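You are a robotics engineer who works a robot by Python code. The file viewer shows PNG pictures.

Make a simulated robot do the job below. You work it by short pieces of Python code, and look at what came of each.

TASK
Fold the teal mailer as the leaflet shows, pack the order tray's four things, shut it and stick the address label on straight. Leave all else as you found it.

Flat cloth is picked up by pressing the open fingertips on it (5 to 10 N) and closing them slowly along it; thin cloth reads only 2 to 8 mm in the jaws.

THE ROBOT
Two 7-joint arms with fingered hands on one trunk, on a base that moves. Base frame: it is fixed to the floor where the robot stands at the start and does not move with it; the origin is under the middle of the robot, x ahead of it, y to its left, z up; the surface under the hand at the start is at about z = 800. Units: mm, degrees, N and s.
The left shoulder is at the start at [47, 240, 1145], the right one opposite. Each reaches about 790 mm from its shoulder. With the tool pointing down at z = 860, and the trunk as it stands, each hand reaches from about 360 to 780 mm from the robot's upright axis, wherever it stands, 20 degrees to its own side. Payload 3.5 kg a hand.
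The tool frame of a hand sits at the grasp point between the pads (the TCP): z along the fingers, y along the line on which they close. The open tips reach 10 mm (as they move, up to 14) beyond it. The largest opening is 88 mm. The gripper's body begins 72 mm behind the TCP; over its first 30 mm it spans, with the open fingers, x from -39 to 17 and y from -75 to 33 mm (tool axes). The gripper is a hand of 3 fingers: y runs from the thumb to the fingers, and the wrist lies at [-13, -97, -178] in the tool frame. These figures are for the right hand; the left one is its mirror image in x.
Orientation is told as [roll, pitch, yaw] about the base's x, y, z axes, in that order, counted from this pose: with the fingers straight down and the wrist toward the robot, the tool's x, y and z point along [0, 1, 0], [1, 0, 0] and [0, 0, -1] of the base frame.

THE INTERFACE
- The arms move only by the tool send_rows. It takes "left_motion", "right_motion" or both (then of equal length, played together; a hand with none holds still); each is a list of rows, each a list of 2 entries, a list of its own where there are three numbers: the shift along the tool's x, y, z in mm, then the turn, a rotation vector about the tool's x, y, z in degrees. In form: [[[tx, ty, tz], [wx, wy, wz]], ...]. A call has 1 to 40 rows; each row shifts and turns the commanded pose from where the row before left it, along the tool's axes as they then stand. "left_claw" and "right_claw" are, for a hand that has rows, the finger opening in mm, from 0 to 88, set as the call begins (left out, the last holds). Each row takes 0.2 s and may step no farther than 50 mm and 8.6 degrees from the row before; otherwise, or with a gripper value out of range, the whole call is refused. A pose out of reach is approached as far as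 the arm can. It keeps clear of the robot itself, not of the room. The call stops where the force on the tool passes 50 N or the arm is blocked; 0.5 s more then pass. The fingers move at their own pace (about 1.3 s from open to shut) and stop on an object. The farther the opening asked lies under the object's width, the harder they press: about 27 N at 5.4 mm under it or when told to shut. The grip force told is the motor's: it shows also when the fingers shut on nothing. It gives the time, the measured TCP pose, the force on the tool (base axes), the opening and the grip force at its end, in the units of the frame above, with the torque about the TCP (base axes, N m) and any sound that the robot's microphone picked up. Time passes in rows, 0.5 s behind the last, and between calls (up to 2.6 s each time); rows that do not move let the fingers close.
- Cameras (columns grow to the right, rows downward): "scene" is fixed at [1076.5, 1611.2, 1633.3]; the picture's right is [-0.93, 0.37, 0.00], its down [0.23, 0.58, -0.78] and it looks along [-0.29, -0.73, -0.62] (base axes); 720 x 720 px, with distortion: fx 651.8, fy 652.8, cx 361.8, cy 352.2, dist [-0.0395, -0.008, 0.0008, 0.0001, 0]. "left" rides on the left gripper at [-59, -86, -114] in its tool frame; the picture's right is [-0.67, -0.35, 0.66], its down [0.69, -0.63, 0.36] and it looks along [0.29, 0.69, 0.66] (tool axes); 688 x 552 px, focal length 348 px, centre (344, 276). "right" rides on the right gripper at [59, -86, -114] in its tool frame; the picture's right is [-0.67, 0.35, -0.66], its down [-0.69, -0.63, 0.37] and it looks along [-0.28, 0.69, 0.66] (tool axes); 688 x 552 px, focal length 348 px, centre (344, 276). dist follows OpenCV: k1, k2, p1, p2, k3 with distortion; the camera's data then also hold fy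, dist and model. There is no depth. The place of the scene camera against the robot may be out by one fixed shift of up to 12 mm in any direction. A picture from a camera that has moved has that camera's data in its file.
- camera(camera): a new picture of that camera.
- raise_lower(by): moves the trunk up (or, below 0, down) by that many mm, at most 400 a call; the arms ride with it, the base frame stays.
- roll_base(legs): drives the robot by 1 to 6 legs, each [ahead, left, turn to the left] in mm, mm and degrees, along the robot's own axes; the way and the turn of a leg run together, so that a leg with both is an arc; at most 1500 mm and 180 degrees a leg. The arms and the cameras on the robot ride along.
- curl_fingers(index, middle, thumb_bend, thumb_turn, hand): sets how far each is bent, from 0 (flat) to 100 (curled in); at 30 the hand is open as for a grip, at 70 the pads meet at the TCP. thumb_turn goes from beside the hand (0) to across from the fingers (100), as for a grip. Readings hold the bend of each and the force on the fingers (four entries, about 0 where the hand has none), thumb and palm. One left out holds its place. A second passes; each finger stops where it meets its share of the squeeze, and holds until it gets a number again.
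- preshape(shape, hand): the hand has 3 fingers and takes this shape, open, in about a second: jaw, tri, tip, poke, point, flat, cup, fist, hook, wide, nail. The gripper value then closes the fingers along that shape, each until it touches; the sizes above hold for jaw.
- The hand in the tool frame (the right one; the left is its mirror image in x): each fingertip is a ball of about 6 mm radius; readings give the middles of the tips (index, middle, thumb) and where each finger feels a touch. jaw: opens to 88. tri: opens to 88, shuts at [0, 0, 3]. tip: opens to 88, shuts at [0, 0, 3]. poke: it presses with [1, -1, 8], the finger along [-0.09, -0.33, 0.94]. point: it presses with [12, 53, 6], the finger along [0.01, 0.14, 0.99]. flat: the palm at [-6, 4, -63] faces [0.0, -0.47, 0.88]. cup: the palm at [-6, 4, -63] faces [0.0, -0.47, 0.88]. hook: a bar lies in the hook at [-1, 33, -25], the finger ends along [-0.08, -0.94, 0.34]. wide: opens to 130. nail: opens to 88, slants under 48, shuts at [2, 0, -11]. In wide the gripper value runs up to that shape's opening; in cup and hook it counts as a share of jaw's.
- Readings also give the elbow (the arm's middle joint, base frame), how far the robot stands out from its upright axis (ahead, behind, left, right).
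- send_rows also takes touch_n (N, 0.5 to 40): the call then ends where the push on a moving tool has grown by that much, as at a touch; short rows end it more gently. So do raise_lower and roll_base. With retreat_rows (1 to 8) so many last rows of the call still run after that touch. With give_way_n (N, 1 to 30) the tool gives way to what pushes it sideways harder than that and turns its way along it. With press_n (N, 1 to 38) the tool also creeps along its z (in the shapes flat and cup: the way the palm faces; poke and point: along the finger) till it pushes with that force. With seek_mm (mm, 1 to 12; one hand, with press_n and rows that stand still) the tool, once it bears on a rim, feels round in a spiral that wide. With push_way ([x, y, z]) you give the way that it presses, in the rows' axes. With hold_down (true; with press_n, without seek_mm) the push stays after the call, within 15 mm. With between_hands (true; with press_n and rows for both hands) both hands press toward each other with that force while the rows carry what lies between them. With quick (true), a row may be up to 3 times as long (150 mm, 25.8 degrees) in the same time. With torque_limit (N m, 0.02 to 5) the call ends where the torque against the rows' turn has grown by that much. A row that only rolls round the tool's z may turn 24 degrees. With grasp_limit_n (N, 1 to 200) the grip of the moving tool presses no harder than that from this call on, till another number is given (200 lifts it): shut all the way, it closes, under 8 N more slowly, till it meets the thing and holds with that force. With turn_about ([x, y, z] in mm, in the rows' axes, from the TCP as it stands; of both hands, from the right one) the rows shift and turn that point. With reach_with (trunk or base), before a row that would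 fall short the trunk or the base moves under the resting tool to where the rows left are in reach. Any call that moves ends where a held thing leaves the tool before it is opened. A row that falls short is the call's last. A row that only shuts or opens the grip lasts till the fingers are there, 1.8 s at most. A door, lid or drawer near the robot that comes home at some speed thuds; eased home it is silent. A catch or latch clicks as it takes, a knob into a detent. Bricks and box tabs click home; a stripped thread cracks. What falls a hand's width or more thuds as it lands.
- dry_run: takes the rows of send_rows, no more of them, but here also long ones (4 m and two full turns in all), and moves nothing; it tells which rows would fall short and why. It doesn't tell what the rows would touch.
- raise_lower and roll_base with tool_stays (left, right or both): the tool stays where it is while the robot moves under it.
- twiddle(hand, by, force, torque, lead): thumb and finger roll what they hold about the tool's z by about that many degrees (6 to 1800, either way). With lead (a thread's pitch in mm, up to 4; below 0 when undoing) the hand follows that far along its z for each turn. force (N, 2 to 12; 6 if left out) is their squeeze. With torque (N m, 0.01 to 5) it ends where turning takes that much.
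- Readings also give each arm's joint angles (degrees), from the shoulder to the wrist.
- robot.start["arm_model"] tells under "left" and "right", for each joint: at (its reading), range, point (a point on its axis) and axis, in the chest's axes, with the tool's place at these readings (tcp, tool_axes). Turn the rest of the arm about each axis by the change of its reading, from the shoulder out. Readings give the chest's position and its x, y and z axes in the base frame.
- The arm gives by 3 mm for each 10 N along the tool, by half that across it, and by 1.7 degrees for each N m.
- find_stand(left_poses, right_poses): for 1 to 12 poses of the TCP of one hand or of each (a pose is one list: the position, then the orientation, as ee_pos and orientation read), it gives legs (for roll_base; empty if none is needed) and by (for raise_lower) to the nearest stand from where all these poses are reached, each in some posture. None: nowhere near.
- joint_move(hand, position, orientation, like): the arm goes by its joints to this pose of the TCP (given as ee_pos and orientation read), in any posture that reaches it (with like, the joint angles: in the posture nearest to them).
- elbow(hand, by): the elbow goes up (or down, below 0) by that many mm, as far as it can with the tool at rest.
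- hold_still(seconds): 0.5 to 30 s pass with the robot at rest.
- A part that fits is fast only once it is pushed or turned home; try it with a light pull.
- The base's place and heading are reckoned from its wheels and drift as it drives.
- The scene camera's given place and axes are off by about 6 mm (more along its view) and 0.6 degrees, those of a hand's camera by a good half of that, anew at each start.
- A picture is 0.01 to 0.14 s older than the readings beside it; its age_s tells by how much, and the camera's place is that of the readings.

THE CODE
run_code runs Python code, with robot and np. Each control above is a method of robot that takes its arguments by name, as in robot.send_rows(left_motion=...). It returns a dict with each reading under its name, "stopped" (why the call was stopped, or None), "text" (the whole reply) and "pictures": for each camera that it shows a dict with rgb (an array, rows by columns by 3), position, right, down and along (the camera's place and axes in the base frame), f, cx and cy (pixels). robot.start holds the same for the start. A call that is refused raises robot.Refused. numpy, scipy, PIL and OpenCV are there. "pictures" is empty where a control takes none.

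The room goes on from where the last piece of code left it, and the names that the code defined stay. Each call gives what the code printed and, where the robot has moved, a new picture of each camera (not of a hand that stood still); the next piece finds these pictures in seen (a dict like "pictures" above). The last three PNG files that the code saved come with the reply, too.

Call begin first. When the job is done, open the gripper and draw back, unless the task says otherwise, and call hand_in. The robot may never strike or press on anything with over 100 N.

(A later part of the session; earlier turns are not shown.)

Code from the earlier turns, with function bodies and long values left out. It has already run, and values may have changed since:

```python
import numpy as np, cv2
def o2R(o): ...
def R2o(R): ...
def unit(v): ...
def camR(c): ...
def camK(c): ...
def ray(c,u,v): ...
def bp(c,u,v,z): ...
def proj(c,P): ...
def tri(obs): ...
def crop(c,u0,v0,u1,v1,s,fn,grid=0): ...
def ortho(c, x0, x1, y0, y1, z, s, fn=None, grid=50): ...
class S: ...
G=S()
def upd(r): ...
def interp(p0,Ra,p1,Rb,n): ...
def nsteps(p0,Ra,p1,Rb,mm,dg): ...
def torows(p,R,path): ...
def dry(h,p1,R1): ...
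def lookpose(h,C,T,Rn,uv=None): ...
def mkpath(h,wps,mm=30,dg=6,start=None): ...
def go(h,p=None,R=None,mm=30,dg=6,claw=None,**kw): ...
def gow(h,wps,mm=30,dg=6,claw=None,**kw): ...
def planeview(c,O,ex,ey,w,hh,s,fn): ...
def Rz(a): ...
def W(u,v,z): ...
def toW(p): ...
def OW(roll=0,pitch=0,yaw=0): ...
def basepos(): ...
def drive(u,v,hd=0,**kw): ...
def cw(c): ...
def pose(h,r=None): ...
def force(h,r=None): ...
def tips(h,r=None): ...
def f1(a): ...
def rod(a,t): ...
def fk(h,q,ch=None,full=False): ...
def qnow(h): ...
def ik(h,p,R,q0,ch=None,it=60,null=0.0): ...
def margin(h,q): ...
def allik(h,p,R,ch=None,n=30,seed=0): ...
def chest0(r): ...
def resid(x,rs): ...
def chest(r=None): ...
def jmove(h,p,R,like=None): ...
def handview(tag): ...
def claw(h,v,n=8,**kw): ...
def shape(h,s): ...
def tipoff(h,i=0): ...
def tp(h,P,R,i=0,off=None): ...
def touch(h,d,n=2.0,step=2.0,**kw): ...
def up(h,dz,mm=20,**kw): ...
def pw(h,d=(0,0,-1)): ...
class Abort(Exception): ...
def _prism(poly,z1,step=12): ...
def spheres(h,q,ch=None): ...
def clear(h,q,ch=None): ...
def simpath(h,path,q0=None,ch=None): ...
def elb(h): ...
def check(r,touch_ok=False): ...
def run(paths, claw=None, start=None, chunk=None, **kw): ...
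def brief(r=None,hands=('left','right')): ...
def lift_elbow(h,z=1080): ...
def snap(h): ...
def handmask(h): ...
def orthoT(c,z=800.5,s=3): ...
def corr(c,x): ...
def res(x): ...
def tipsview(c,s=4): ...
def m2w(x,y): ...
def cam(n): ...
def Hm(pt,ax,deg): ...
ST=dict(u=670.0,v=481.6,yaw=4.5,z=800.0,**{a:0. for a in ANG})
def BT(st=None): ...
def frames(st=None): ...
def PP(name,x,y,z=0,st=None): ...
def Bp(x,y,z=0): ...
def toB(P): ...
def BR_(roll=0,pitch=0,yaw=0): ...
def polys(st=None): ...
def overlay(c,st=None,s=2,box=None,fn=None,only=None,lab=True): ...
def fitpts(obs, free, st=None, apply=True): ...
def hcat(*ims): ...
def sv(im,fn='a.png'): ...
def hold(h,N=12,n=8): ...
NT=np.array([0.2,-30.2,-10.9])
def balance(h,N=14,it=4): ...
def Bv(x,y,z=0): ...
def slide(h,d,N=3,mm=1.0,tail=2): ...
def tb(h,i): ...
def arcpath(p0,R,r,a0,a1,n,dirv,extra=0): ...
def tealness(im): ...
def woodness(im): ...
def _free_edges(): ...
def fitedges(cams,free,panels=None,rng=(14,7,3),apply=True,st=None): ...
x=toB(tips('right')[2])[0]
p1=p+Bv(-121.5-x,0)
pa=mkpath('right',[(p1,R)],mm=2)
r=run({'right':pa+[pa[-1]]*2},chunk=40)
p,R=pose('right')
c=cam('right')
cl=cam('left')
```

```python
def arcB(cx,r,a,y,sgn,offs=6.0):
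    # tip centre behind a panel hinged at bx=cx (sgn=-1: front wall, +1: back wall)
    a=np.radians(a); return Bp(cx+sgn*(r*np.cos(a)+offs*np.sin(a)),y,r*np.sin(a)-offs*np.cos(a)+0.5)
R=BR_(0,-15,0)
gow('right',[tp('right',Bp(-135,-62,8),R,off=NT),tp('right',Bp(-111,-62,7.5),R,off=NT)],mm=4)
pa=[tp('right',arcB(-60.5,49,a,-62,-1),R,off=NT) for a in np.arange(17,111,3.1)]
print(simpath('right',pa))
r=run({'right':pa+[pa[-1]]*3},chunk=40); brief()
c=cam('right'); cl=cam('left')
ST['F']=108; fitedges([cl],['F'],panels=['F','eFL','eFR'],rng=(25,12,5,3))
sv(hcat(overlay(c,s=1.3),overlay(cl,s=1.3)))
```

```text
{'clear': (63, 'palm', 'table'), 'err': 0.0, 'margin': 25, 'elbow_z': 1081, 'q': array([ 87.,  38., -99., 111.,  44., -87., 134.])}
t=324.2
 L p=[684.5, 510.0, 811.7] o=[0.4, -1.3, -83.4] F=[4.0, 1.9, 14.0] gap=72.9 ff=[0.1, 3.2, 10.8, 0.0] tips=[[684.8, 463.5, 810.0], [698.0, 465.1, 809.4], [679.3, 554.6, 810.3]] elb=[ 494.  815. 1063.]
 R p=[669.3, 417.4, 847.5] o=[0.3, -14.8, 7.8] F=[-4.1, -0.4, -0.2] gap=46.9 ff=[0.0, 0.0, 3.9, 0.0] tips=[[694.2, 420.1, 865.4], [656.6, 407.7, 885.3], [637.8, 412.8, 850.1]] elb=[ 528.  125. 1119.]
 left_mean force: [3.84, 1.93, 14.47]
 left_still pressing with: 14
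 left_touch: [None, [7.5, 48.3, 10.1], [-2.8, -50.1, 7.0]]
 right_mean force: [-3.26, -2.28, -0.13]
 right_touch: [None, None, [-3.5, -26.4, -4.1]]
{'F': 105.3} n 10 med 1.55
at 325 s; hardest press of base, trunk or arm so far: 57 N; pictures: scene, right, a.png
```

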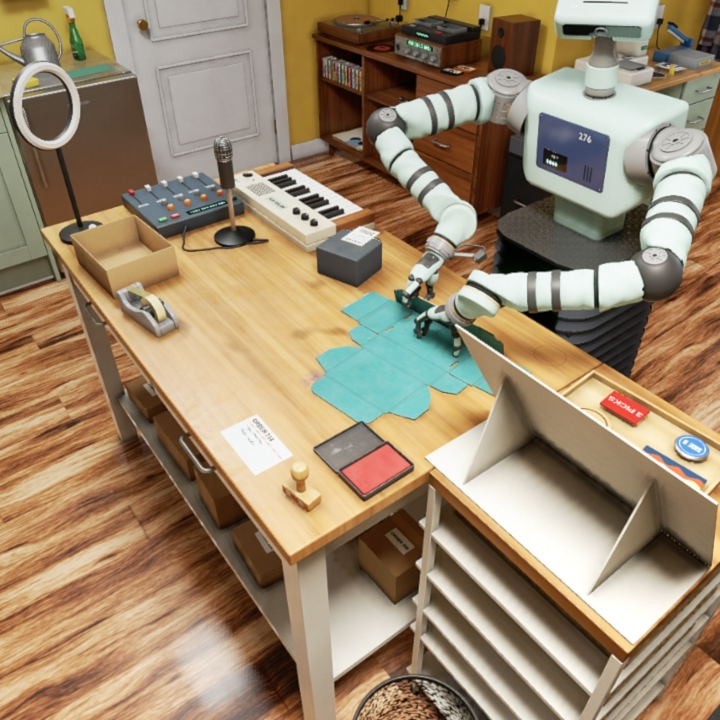

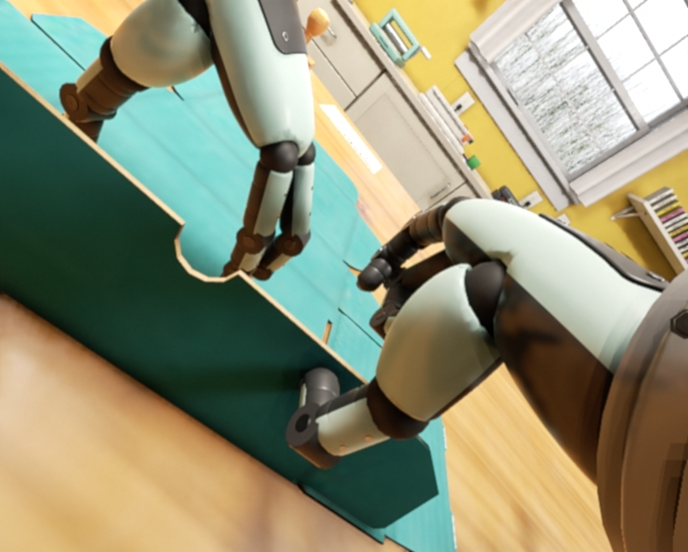

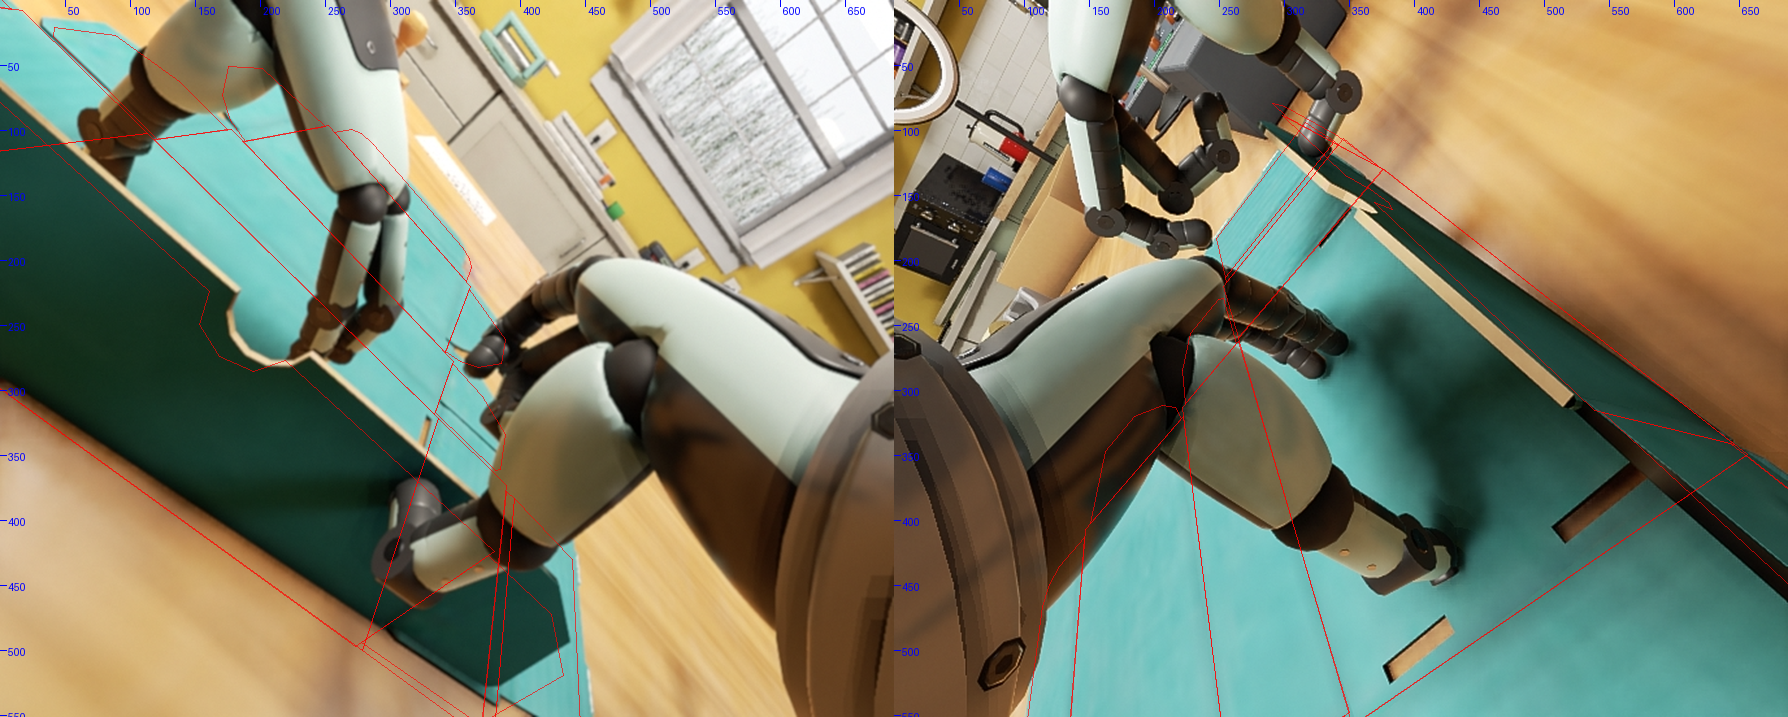

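```python
lib9 = r'''
def tealness(im):
    f=im.astype(np.float32); m=(f[...,1]+f[...,2])/2; return np.clip(((m-f[...,0])/(m+25)-0.05)/0.14,0,1)
'''
open('lib9.py','w').write(lib9); exec(lib9)
c110=(c,cl)
R=pose('right')[1]
pa=[tp('right',arcB(-60.5,49,a,-62,-1),R,off=NT) for a in np.arange(105,54,-5)]
r=run({'right':pa},chunk=40); brief(hands=['right'])
p,R=pose('right'); go('right',p+Bv(-12,0,25),R)
c=cam('right'); cl=cam('left')
ST['F']=80; fitedges([c,cl],['u','v','yaw'],panels=['base','iR','oR','dR','dL','eBL','eBR','tuck'],rng=(20,10,4))
fitedges([c,cl],['F'],panels=['F','eFL','eFR'],rng=(40,20,8,3))
sv(hcat(overlay(c,s=1.3),overlay(cl,s=1.3)))
```

```text
t=329.0
 R p=[628.3, 412.9, 834.3] o=[0.2, -14.8, 7.8] F=[0.3, 0.3, 0.3] gap=46.0 ff=[0.1, 0.2, 0.1, 0.0] tips=[[653.2, 415.6, 852.2], [615.6, 403.3, 872.1], [596.8, 408.3, 836.9]] elb=[ 523.  121. 1099.]
 left_still pressing with: 14
 left_touch: [None, [6.7, 48.4, 10.2], [-3.5, -49.9, 7.4]]
{'u': 682.9, 'v': 482.0, 'yaw': 10.6} n 146 med 0.42
{'F': 75.1} n 43 med 0.23
at 330 s; hardest press of base, trunk or arm so far: 57 N; pictures: scene, right, a.png
```

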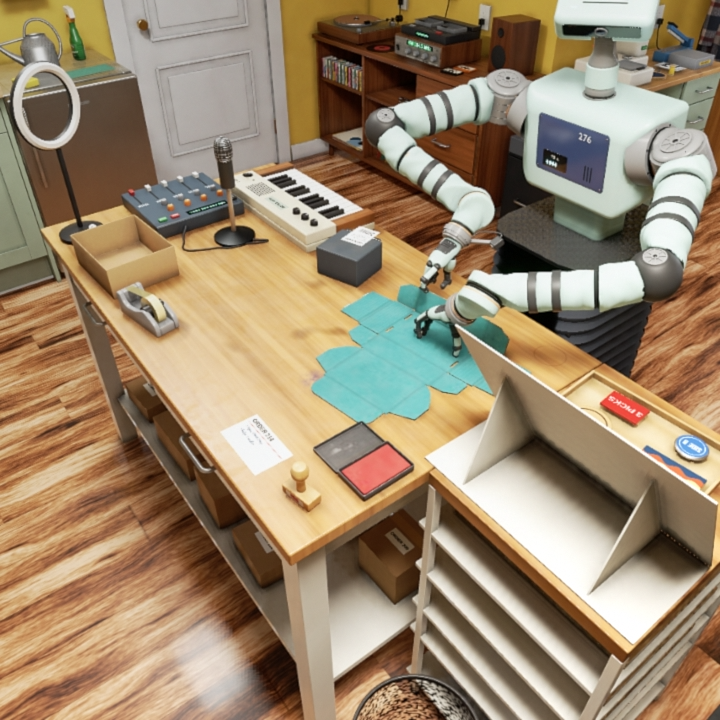

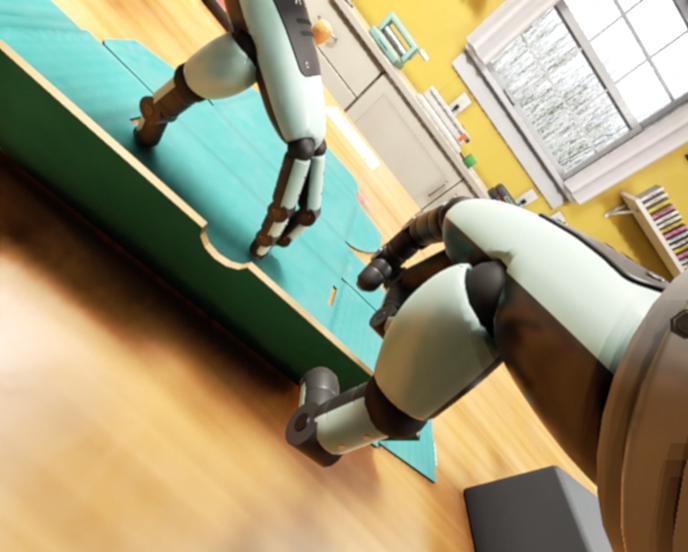

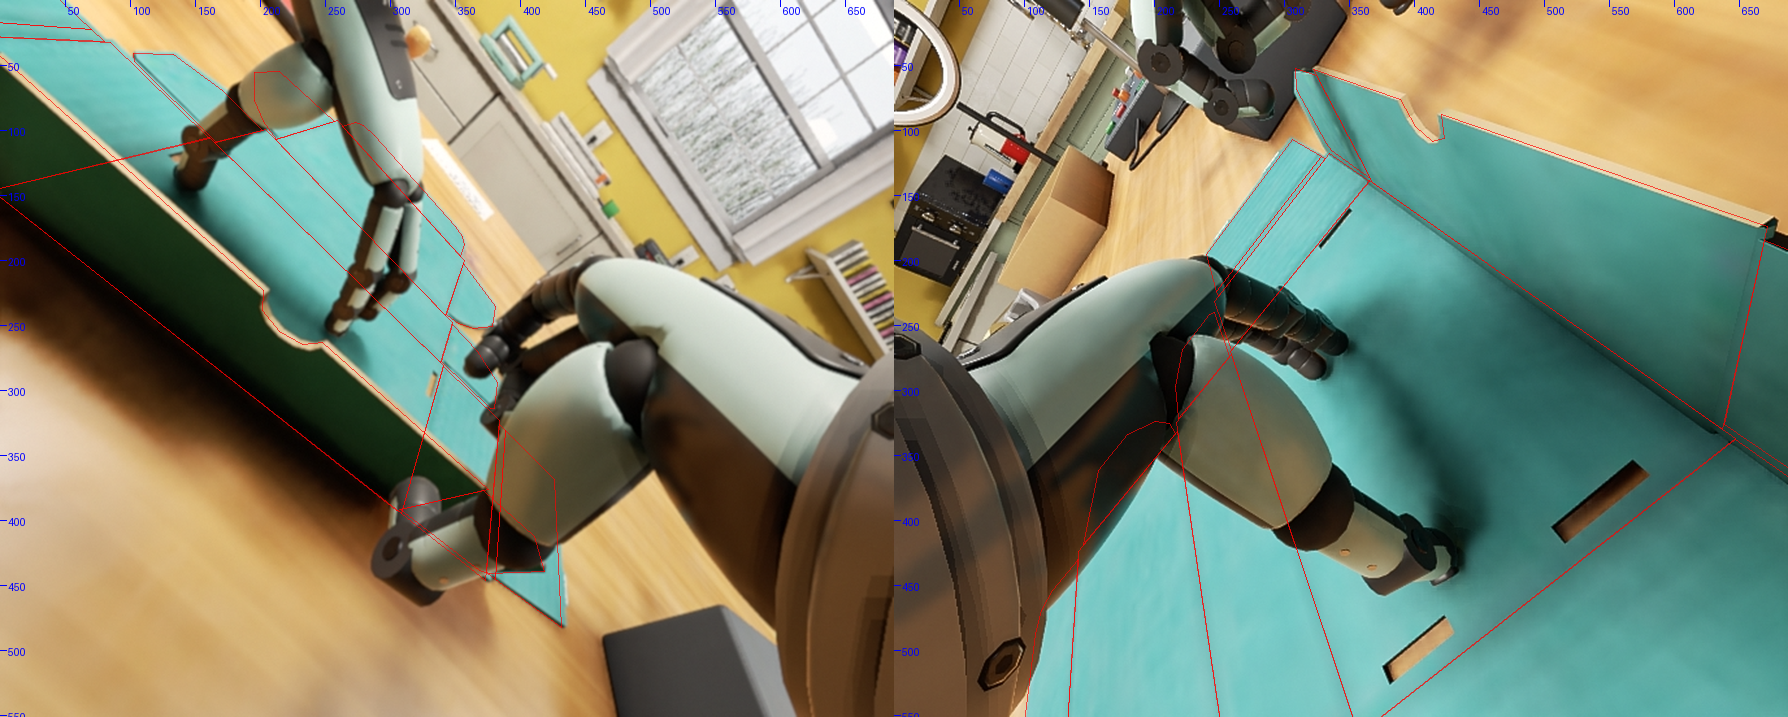

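```python
p,R=pose('right'); go('right',p+Bv(-25,0,45),R)
shape('right','point'); PT=np.array([11.2,52.6,0.2]); print(G.last['right_fingertips'])
balance('left',N=20); brief(hands=['left'])
R=BR_(0,-20,10)
wps=[tp('right',Bp(-105,45,90),R,off=PT),tp('right',arcB(-60.5,48,62,45,-1,7),R,off=PT)]
pa=[tp('right',arcB(-60.5,48,a,45,-1,7),R,off=PT) for a in np.arange(66,126,4)]
print(simpath('right',mkpath('right',wps)+pa))
gow('right',wps); brief()
```

```text
[[11.7, 55.9, -0.9], [-8.2, -6.2, -46.1], [15.9, 28.0, -22.7]]
0.4162162162162163 [0.0, 5.7, 0.1, 0.0, 15.5, 0.0]
t=336.3
 L p=[684.4, 509.8, 811.7] o=[0.6, -1.2, -83.5] F=[1.8, 1.7, 21.4] gap=72.9 ff=[0.0, 5.7, 15.5, 0.0] tips=[[684.6, 463.3, 809.9], [697.8, 464.9, 809.4], [679.4, 554.4, 810.4]] elb=[ 495.  819. 1062.]
 left_mean force: [1.62, 2.13, 19.8]
 left_still pressing with: 20
 left_touch: [None, [7.4, 46.4, 10.5], [-4.7, -50.4, 7.0]]
 right_mean force: [-0.17, -0.01, 0.57]
{'clear': (71, 'flange', 'table'), 'err': 0.0, 'margin': 11, 'elbow_z': 1072, 'q': array([  87.,   26., -106.,  116.,   35.,  -95.,  143.])}
t=338.9
 L p=[684.4, 510.1, 811.7] o=[0.7, -1.3, -83.6] F=[1.0, 2.0, 18.8] gap=72.9 ff=[0.1, 8.6, 10.4, 0.1] tips=[[684.5, 463.5, 810.0], [697.7, 465.1, 809.4], [678.9, 554.0, 809.7]] elb=[ 494.  816. 1065.]
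 R p=[544.4, 481.5, 819.4] o=[-0.4, -19.8, 20.4] F=[-0.6, 0.7, 1.2] gap=80.8 ff=[0.0, 0.0, 0.0, 0.1] tips=[[586.9, 510.6, 837.5], [526.2, 466.5, 862.6], [555.8, 501.6, 850.0]] elb=[ 527.  182. 1072.]
 left_still pressing with: 20
 left_touch: [None, [7.7, 48.2, 10.3], [-3.7, -48.9, 7.2]]
at 339 s; hardest press of base, trunk or arm so far: 57 N; pictures: scene, right
```

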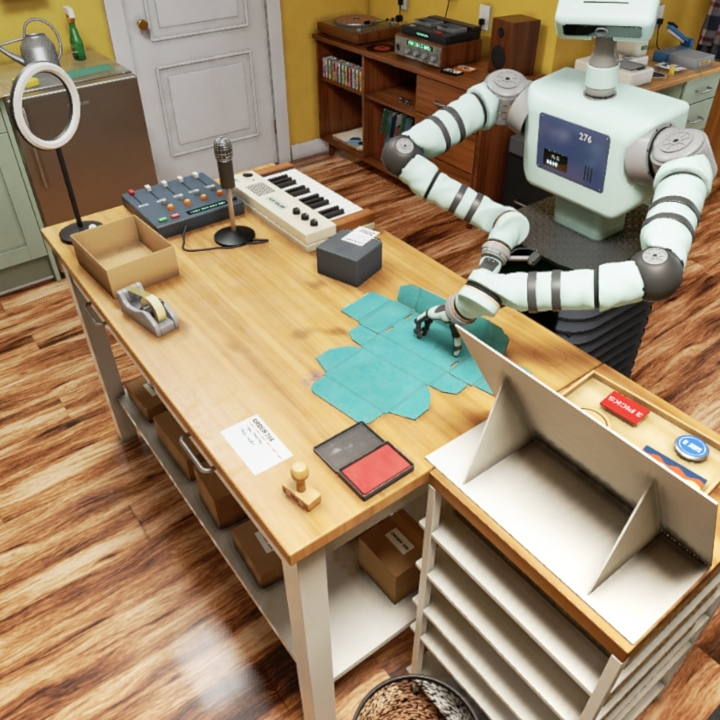

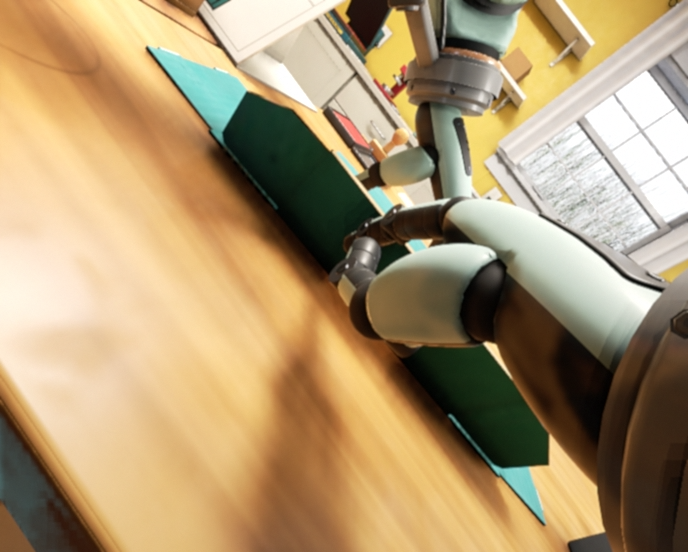

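```python
r=run({'right':pa+[pa[-1]]*3},touch_n=9); brief()
c=cam('right'); cl=cam('left'); cP=(c,cl)
pb=[tp('right',arcB(-60.5,48,a,45,-1,7),R,off=PT) for a in np.arange(116,60,-8)]
r=run({'right':pb},chunk=40)
c=cam('right'); cl=cam('left')
fitedges([cl],['u','v','yaw'],panels=['base','iR','oR','dR','dL','eBL','eBR','tuck'],rng=(20,10,4))
ST['F']=90; fitedges([c,cl],['F'],panels=['F','eFL','eFR'],rng=(40,20,8,3))
s=dict(ST); s['F']=122
sv(hcat(overlay(cP[1],s,s=1.3),overlay(cl,s=1.3)))
```

```text
t=344.7
 L p=[684.3, 510.0, 811.6] o=[0.7, -1.2, -83.6] F=[2.5, 1.7, 19.7] gap=72.5 ff=[0.1, 6.7, 13.3, 0.0] tips=[[684.4, 463.5, 809.8], [697.6, 465.0, 809.3], [679.2, 554.2, 809.6]] elb=[ 494.  816. 1065.]
 R p=[590.3, 491.4, 830.0] o=[0.0, -20.2, 21.0] F=[-4.4, -1.1, -0.2] gap=80.8 ff=[5.2, 0.0, 0.0, 0.0] tips=[[629.6, 518.9, 847.2], [572.2, 475.8, 873.0], [601.3, 511.4, 860.8]] elb=[ 533.  186. 1098.]
 left_mean force: [1.98, 1.8, 19.85]
 left_still pressing with: 20
 left_touch: [None, [6.8, 48.8, 9.2], [-4.7, -49.5, 7.0]]
 right_mean force: [-4.47, -2.0, -1.1]
 right_touch: [[7.3, 55.0, 5.6], None, None]
{'u': 682.2, 'v': 480.9, 'yaw': 10.5} n 56 med 0.26
{'F': 81.5} n 77 med 0.4
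at 347 s; hardest press of base, trunk or arm so far: 57 N; pictures: scene, right, a.png
```

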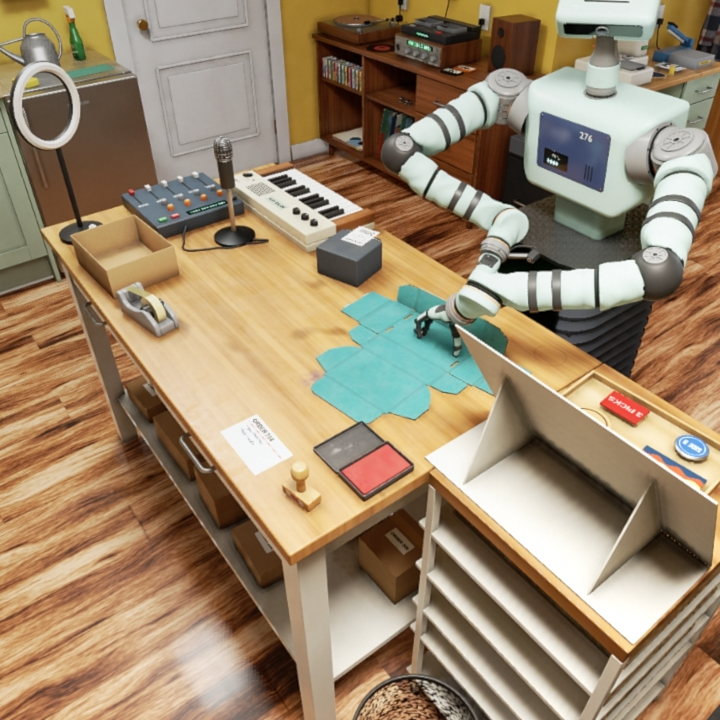

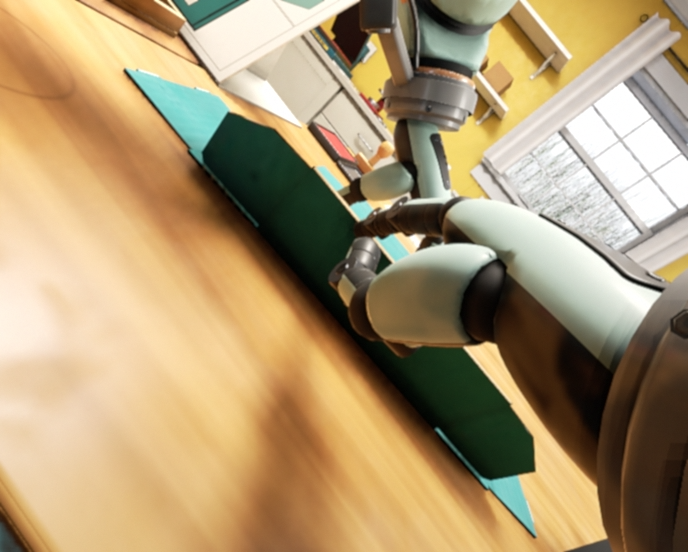

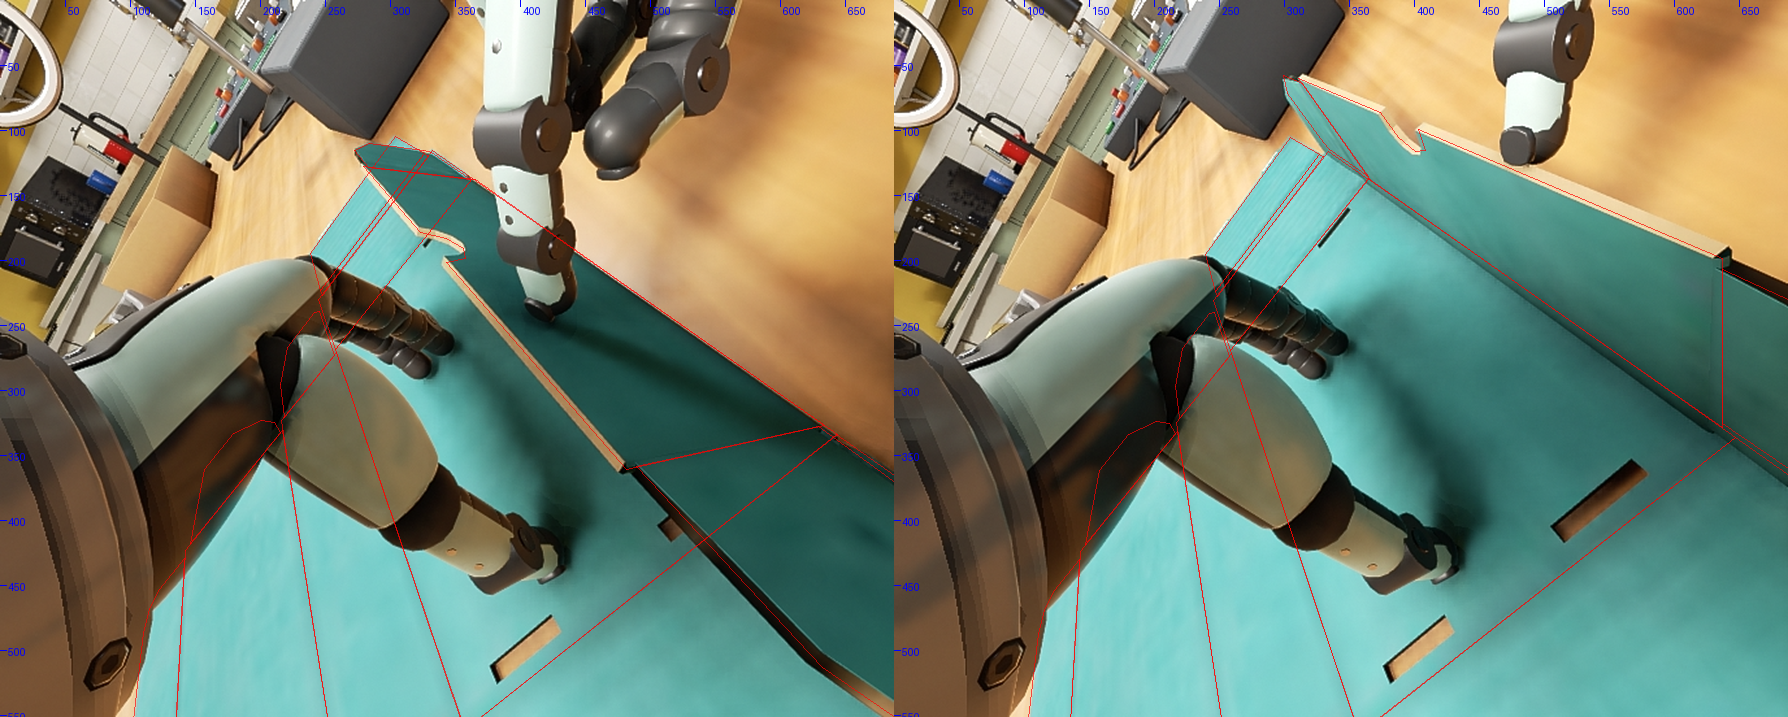

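```python
pa=[tp('right',arcB(-60.5,47,a,45,-1,7.5),R,off=PT) for a in np.arange(70,139,4.5)]
r=run({'right':pa+[pa[-1]]*2},touch_n=11); brief(hands=['right'])
for k in range(4):
    r=upd(robot.hold_still(seconds=2)); print(r['right_mean force'],r['right_finger forces'][0])
cl=cam('left'); s=dict(ST); s['F']=134; im1=overlay(cl,s,s=1.3)
pb=[tp('right',arcB(-60.5,47,a,45,-1,7.5),R,off=PT) for a in np.arange(128,60,-8)]
r=run({'right':pb},chunk=40)
for k in range(2):
    c=cam('right'); cl=cam('left')
    fitedges([cl],['u','v','yaw'],panels=['base','iR','oR','dR','dL','eBL','eBR','tuck'],rng=(10,4))
    ST['F']=90; fitedges([c,cl],['F'],panels=['F','eFL','eFR'],rng=(40,20,8,3))
    if k==0: upd(robot.hold_still(seconds=10))
sv(hcat(im1,overlay(cl,s=1.3)))
```

```text
t=353.4 STOP stopped in row 17 (right hand): the force on the tool changed by as much as was asked; the comm
 R p=[597.0, 490.9, 816.9] o=[-0.6, -19.5, 21.1] F=[-4.7, -1.0, 2.7] gap=0.0 ff=[7.3, 0.1, 0.1, 0.0] tips=[[641.8, 520.8, 837.5], [579.2, 475.9, 860.2], [607.7, 510.5, 847.1]] elb=[ 534.  191. 1099.]
 left_still pressing with: 20
 left_touch: [None, [7.0, 48.1, 9.3], [-2.5, -48.1, 7.0]]
 right_touch: [[8.8, 61.6, 2.0], None, None]
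[-3.81, -1.44, 4.16] 5.9
[-1.75, 0.26, 5.54] 6.0
[-1.65, 0.36, 5.81] 5.9
[-1.55, 0.53, 5.69] 6.4
{'u': 681.4, 'v': 481.9, 'yaw': 10.0} n 59 med 0.99
{'F': 107.4} n 93 med 1.09
{'u': 683.4, 'v': 481.5, 'yaw': 10.4} n 61 med 0.91
{'F': 106.4} n 95 med 0.88
at 376 s; hardest press of base, trunk or arm so far: 57 N; pictures: scene, right, a.png
```

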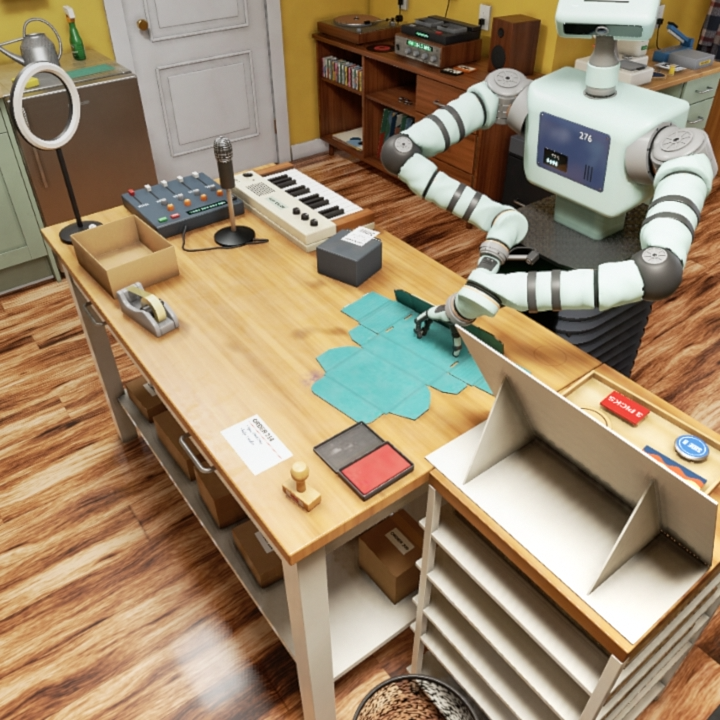

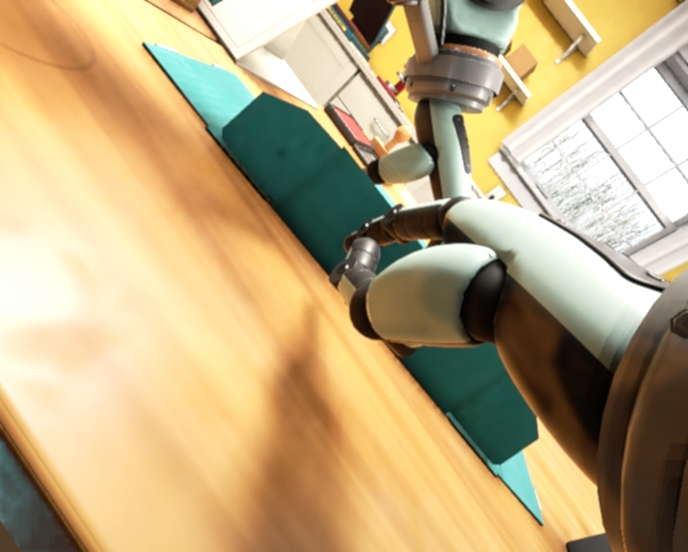

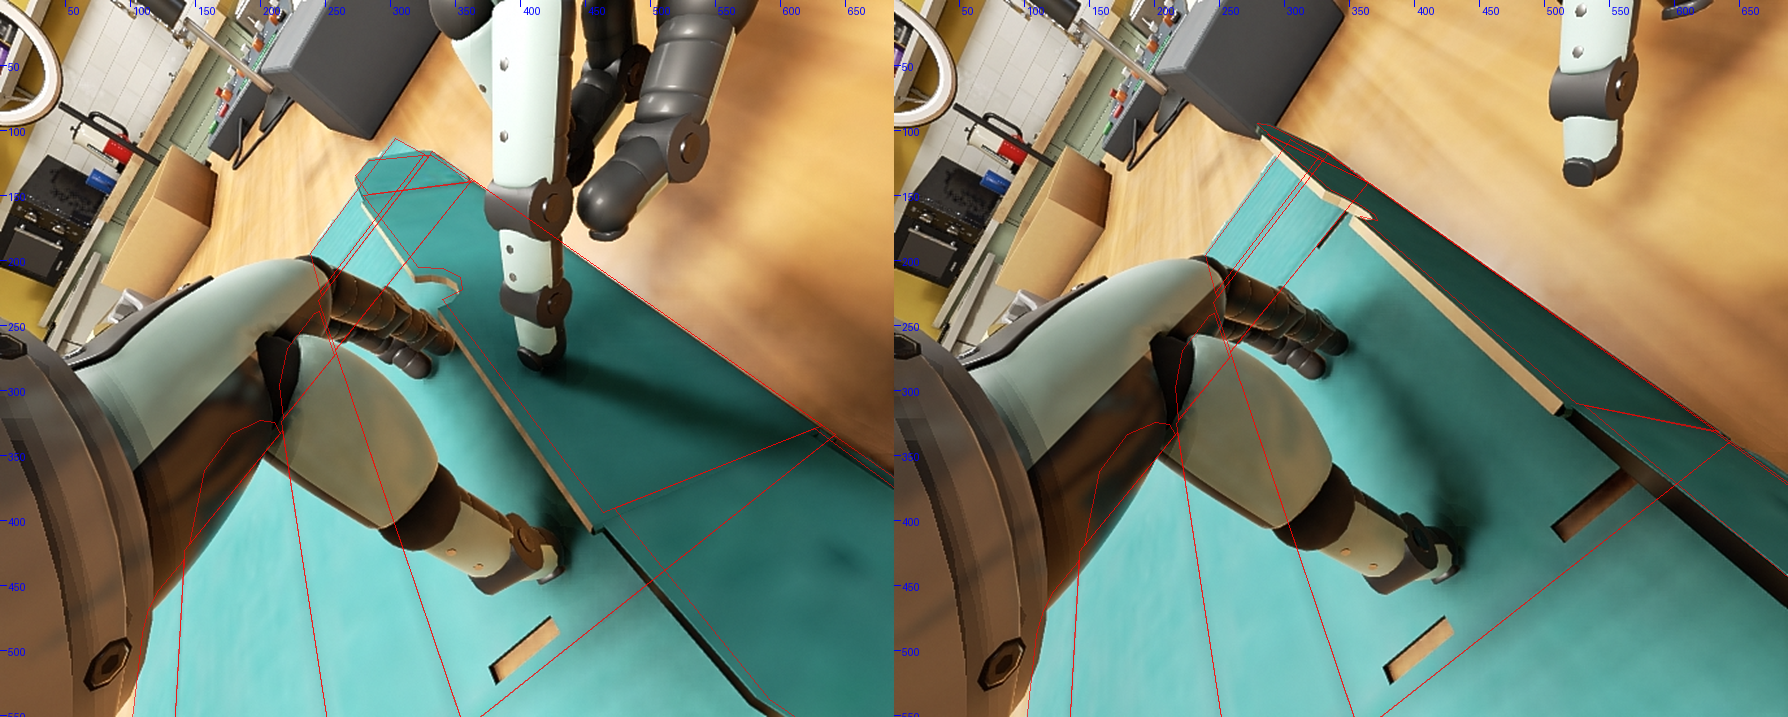

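```python
ST.update(u=682.3,v=481.3,yaw=10.4,F=108)
p,R=pose('right'); go('right',p+Bv(-10,-30,50),R)
shape('right','jaw'); claw('right',30)
def wallpose(a,y,r=46,tilt=1.0):
    aa=np.radians(a); return Bp(-60.5-r*np.cos(aa),y,r*np.sin(aa)),BR_(0,(a-90)*tilt,0)
p,R=wallpose(108,-62,tilt=.5)
gow('right',[(p+[0,0,50],R),(p,R)],mm=15); brief(hands=['right'])
r=claw('right',0,8,grasp_limit_n=5); check(r); brief(hands=['right'])
def setwall(a0,a1,y,dwell):
    pa=[wallpose(a,y,tilt=.5) for a in np.linspace(a0,a1,max(2,int(abs(a1-a0)/4)+1))[1:]]
    r=run({'right':pa+[pa[-1]]*int(dwell/0.2)},chunk=40); return r
r=setwall(108,80,-62,2.0); brief(hands=['right'])
r=setwall(80,92,-62,0.6); brief(hands=['right']); print(r['right_mean force'])
r=claw('right',34,5)
cl=cam('left'); c=cam('right'); ST['F']=92; fitedges([cl],['F'],panels=['F','eFL','eFR'],rng=(40,20,8,3))
sv(hcat(overlay(c,s=1.3),overlay(cl,s=1.3)))
```

```text
t=385.9
 R p=[647.1, 410.6, 841.9] o=[0.1, 9.1, 10.4] F=[-0.8, 0.5, 0.1] gap=29.8 ff=[0.0, 0.0, 0.0, 0.1] tips=[[666.0, 419.2, 835.5], [669.1, 405.5, 835.5], [624.7, 406.3, 843.4]] elb=[ 527.  134. 1158.]
 left_still pressing with: 20
 left_touch: [None, [6.2, 47.3, 9.6], [-4.2, -49.0, 6.9]]
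t=388.7
 R p=[647.2, 410.5, 842.4] o=[0.1, 9.0, 10.4] F=[0.7, -0.7, 0.9] gap=0.1 ff=[4.1, 2.0, 6.1, 0.0] tips=[[647.4, 416.8, 838.8], [649.3, 401.5, 838.5], [637.6, 408.2, 840.5]] elb=[ 527.  134. 1158.]
 left_mean force: [1.21, 1.66, 20.41]
 left_still pressing with: 20
 left_touch: [None, [6.9, 48.5, 9.9], [-4.2, -49.1, 6.6]]
 right_mean force: [-0.07, -0.02, 0.25]
 right_touch: [[5.4, -1.9, 3.1], [-9.0, -2.7, 3.2], [0.2, -5.7, 3.6]]
t=392.4
 R p=[629.1, 408.7, 845.9] o=[-0.2, -4.9, 10.5] F=[2.6, -0.9, -3.8] gap=0.1 ff=[3.9, 3.2, 4.9, 0.0] tips=[[630.7, 413.8, 842.7], [634.1, 400.6, 842.1], [620.2, 406.6, 841.7]] elb=[ 525.  120. 1146.]
 left_mean force: [-0.24, 2.06, 20.7]
 left_still pressing with: 20
 left_touch: [None, [6.6, 47.8, 10.3], [-4.6, -50.1, 7.2]]
 right_mean force: [2.69, -0.22, -3.29]
 right_touch: [[4.6, -1.1, 4.2], [-8.7, -0.7, 5.0], [0.3, -3.9, 1.4]]
t=393.6
 R p=[633.9, 410.4, 845.3] o=[0.5, 0.9, 10.3] F=[1.1, -3.3, -2.8] gap=0.1 ff=[3.1, 2.9, 5.5, 0.1] tips=[[635.2, 415.5, 841.9], [638.5, 402.2, 841.1], [624.6, 408.2, 842.0]] elb=[ 528.  123. 1155.]
 left_mean force: [-0.7, 2.72, 21.0]
 left_still pressing with: 20
 left_touch: [None, [6.7, 48.4, 10.5], [-5.0, -48.4, 7.2]]
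 right_mean force: [2.2, -1.65, -3.04]
 right_touch: [[5.3, -0.9, 4.0], [-9.6, -0.9, 4.8], [-0.3, -3.7, 1.6]]
[2.2, -1.65, -3.04]
{'F': 95.4} n 28 med 0.22
at 397 s; hardest press of base, trunk or arm so far: 57 N; pictures: scene, right, a.png
```

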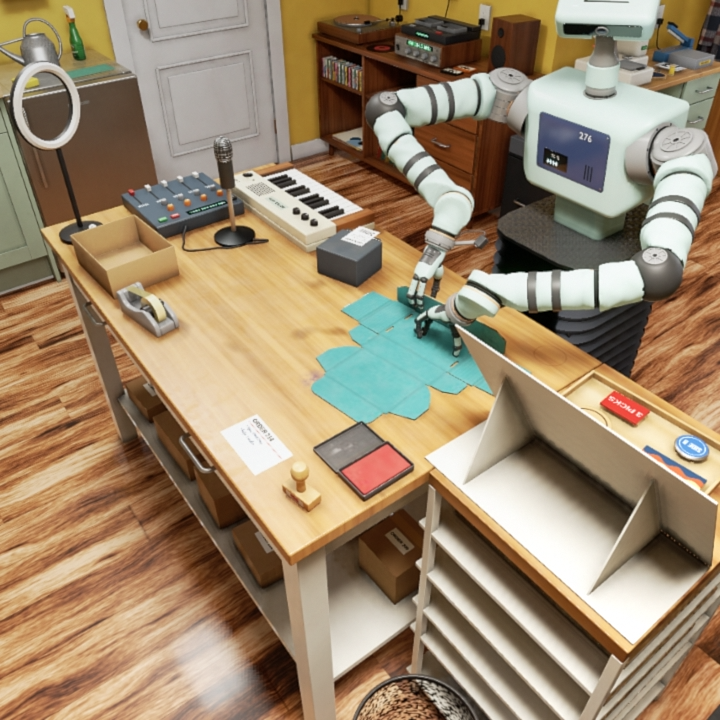

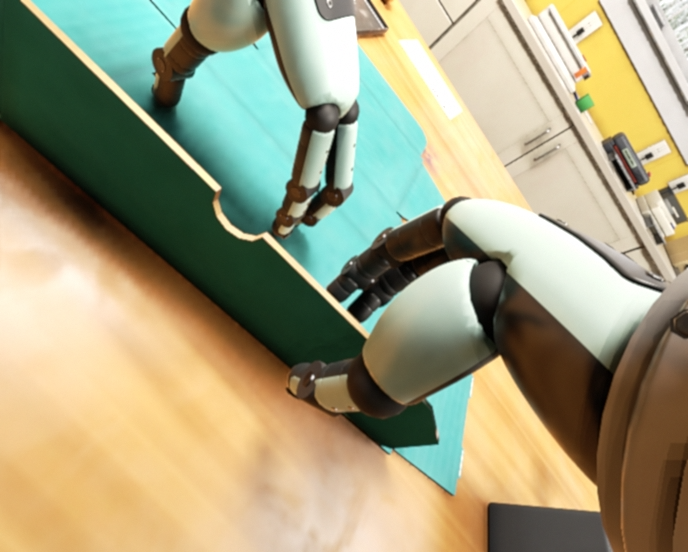

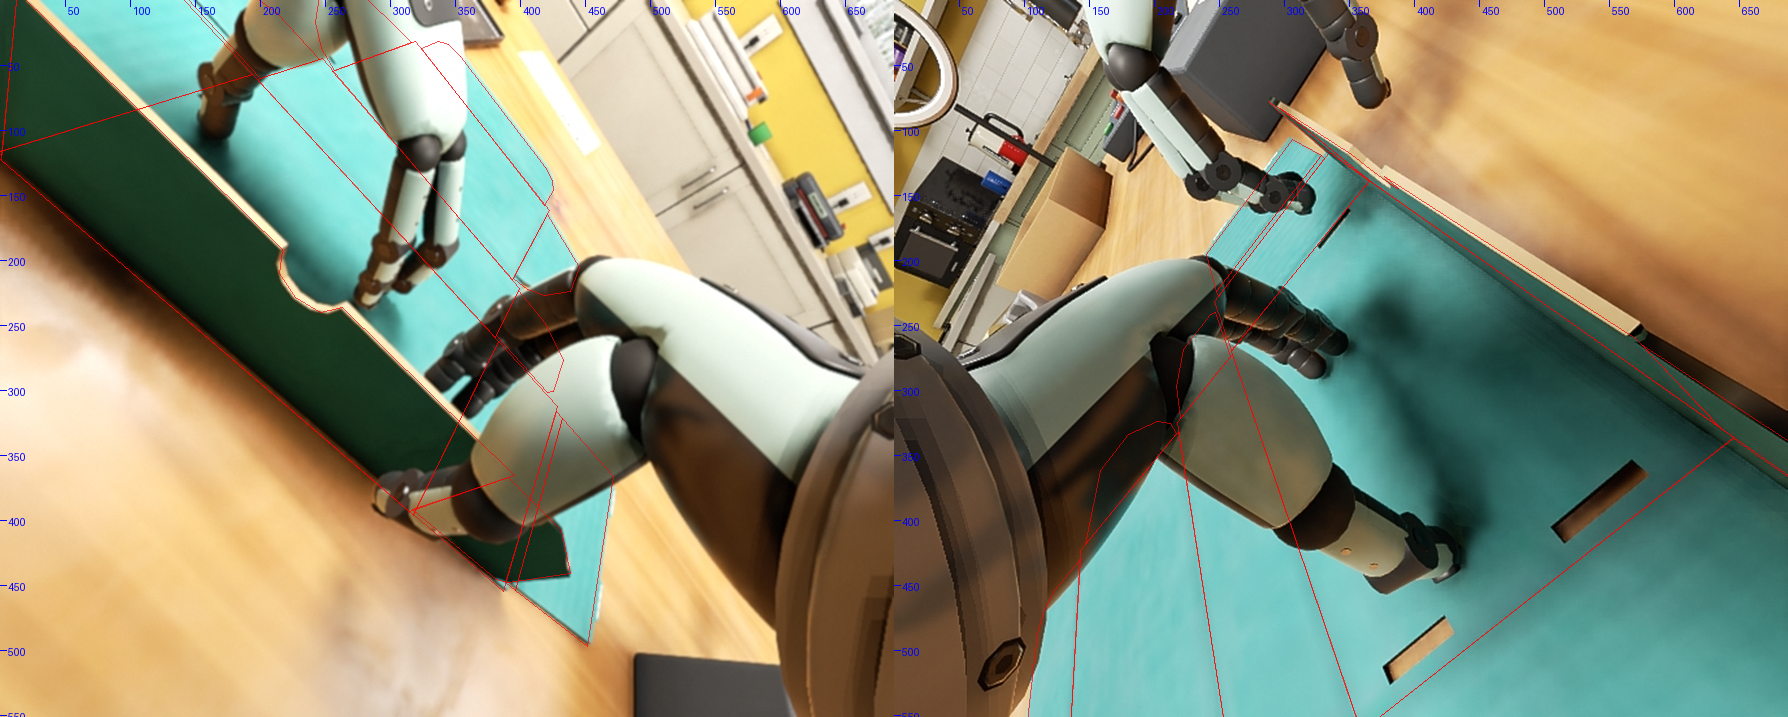

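```python
p,R=wallpose(95,-62,tilt=.5); go('right',p,R,mm=5)
r=claw('right',0,8,grasp_limit_n=5); check(r)
r=setwall(95,69,-62,2.0); print(r['right_mean force'])
r=setwall(69,87,-62,0.4)
r=claw('right',34,5)
cl=cam('left'); c=cam('right'); ST['F']=89; fitedges([cl],['u','v','yaw'],panels=['base','iR','oR','dR','dL','eBL','eBR','tuck'],rng=(10,4)); fitedges([cl,c],['F'],panels=['F','eFL','eFR'],rng=(30,12,5,3))
sc=cam('scene'); ortho(sc,500,1100,100,800,801,1.2,'a.png')
```

```text
[2.06, 1.97, 0.03]
{'u': 681.5, 'v': 481.6, 'yaw': 10.4} n 45 med 0.27
{'F': 85.0} n 43 med 0.25
at 412 s; hardest press of base, trunk or arm so far: 57 N; pictures: scene, right, a.png
```

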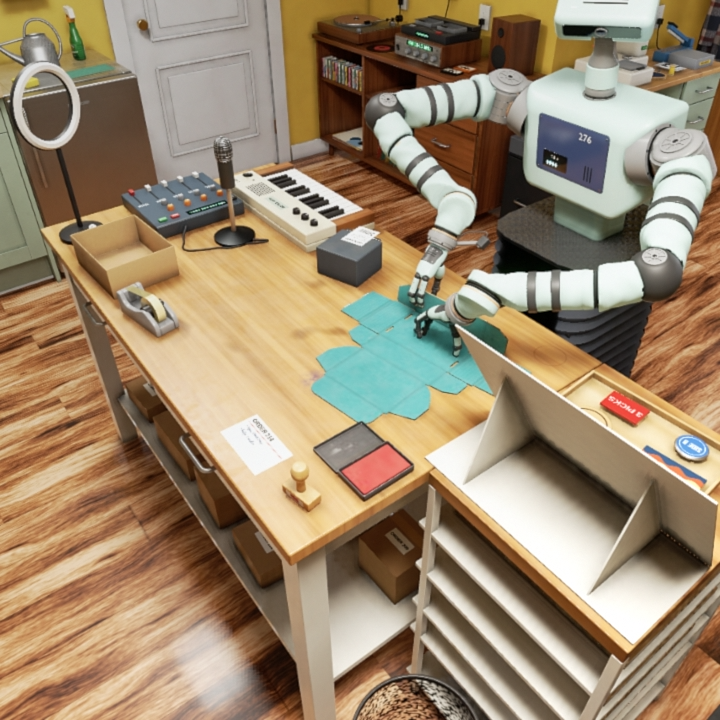

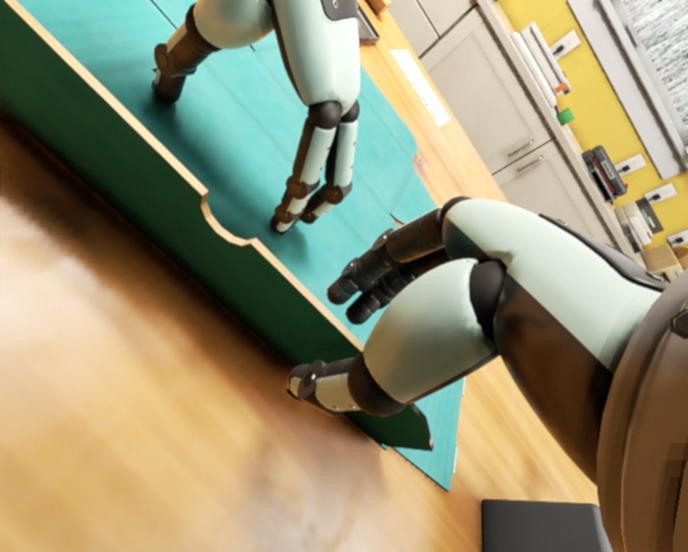

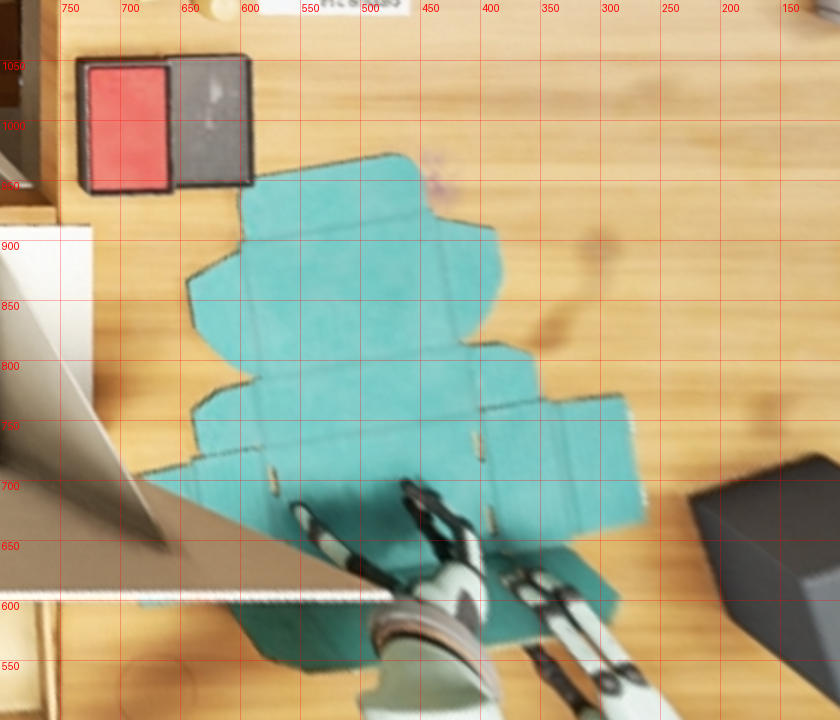

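```python
up('left',15,mm=5); up('left',110)
p,R=pose('left'); go('left',[640,640,980],o2R([0,5,-50]))
p,R=wallpose(85,-28,r=44,tilt=0); go('right',p,R,mm=8)
r=claw('right',0,8,grasp_limit_n=9); check(r); brief(hands=['right'])
def carry(h,tgt,mm=5,dg=1.2,dz=0):
    p,R=pose(h); M0=BT(); s=dict(ST); n=max(2,int(max(np.hypot(tgt[0]-ST['u'],tgt[1]-ST['v'])/mm,abs(tgt[2]-ST['yaw'])/dg))); pa=[]
    for t in np.linspace(0,1,n+1)[1:]:
        s.update(u=ST['u']+(tgt[0]-ST['u'])*t,v=ST['v']+(tgt[1]-ST['v'])*t,yaw=ST['yaw']+(tgt[2]-ST['yaw'])*t)
        D=BT(s)@np.linalg.inv(M0); pa.append((D[:3,:3]@p+D[:3,3]+[0,0,dz*min(1,4*t)],D[:3,:3]@R))
    r=run({h:pa},chunk=40); ST.update(s); return r
r=carry('right',(640,497,-1),dz=1.0); brief(hands=['right'])
r=claw('right',40,5); up('right',60)
c=cam('right'); cl=cam('left'); fitedges([c,cl],['u','v','yaw','F'],rng=(25,12,5,3))
sv(hcat(overlay(c,s=1.3),overlay(cl,s=1.3)))
```

```text
t=424.6
 R p=[623.1, 443.1, 846.7] o=[0.3, -0.1, 10.2] F=[0.2, 0.6, 0.2] gap=0.1 ff=[5.2, 2.6, 8.0, 0.0] tips=[[626.5, 448.8, 843.8], [629.7, 435.8, 843.1], [616.5, 441.9, 844.7]] elb=[ 535.  150. 1147.]
 left_mean force: [0.0, 0.06, 0.13]
 right_mean force: [0.1, 0.16, 0.08]
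 right_touch: [[4.3, 1.3, 3.5], [-8.6, 0.4, 3.9], [0.2, -3.1, 2.1]]
t=426.8
 R p=[575.4, 469.9, 848.1] o=[0.0, 0.0, -1.0] F=[-0.3, -0.4, 0.2] gap=0.1 ff=[5.0, 3.2, 8.3, 0.0] tips=[[579.9, 474.8, 845.2], [580.5, 461.4, 844.5], [568.7, 470.0, 846.1]] elb=[ 543.  202. 1145.]
 right_touch: [[3.3, -0.3, 4.3], [-8.7, 0.8, 3.3], [0.2, -3.5, 1.8]]
{'u': 637.7, 'v': 498.1, 'yaw': 1.1, 'F': 83.6} n 415 med 0.85
at 430 s; hardest press of base, trunk or arm so far: 57 N; pictures: scene, right, left, a.png
```

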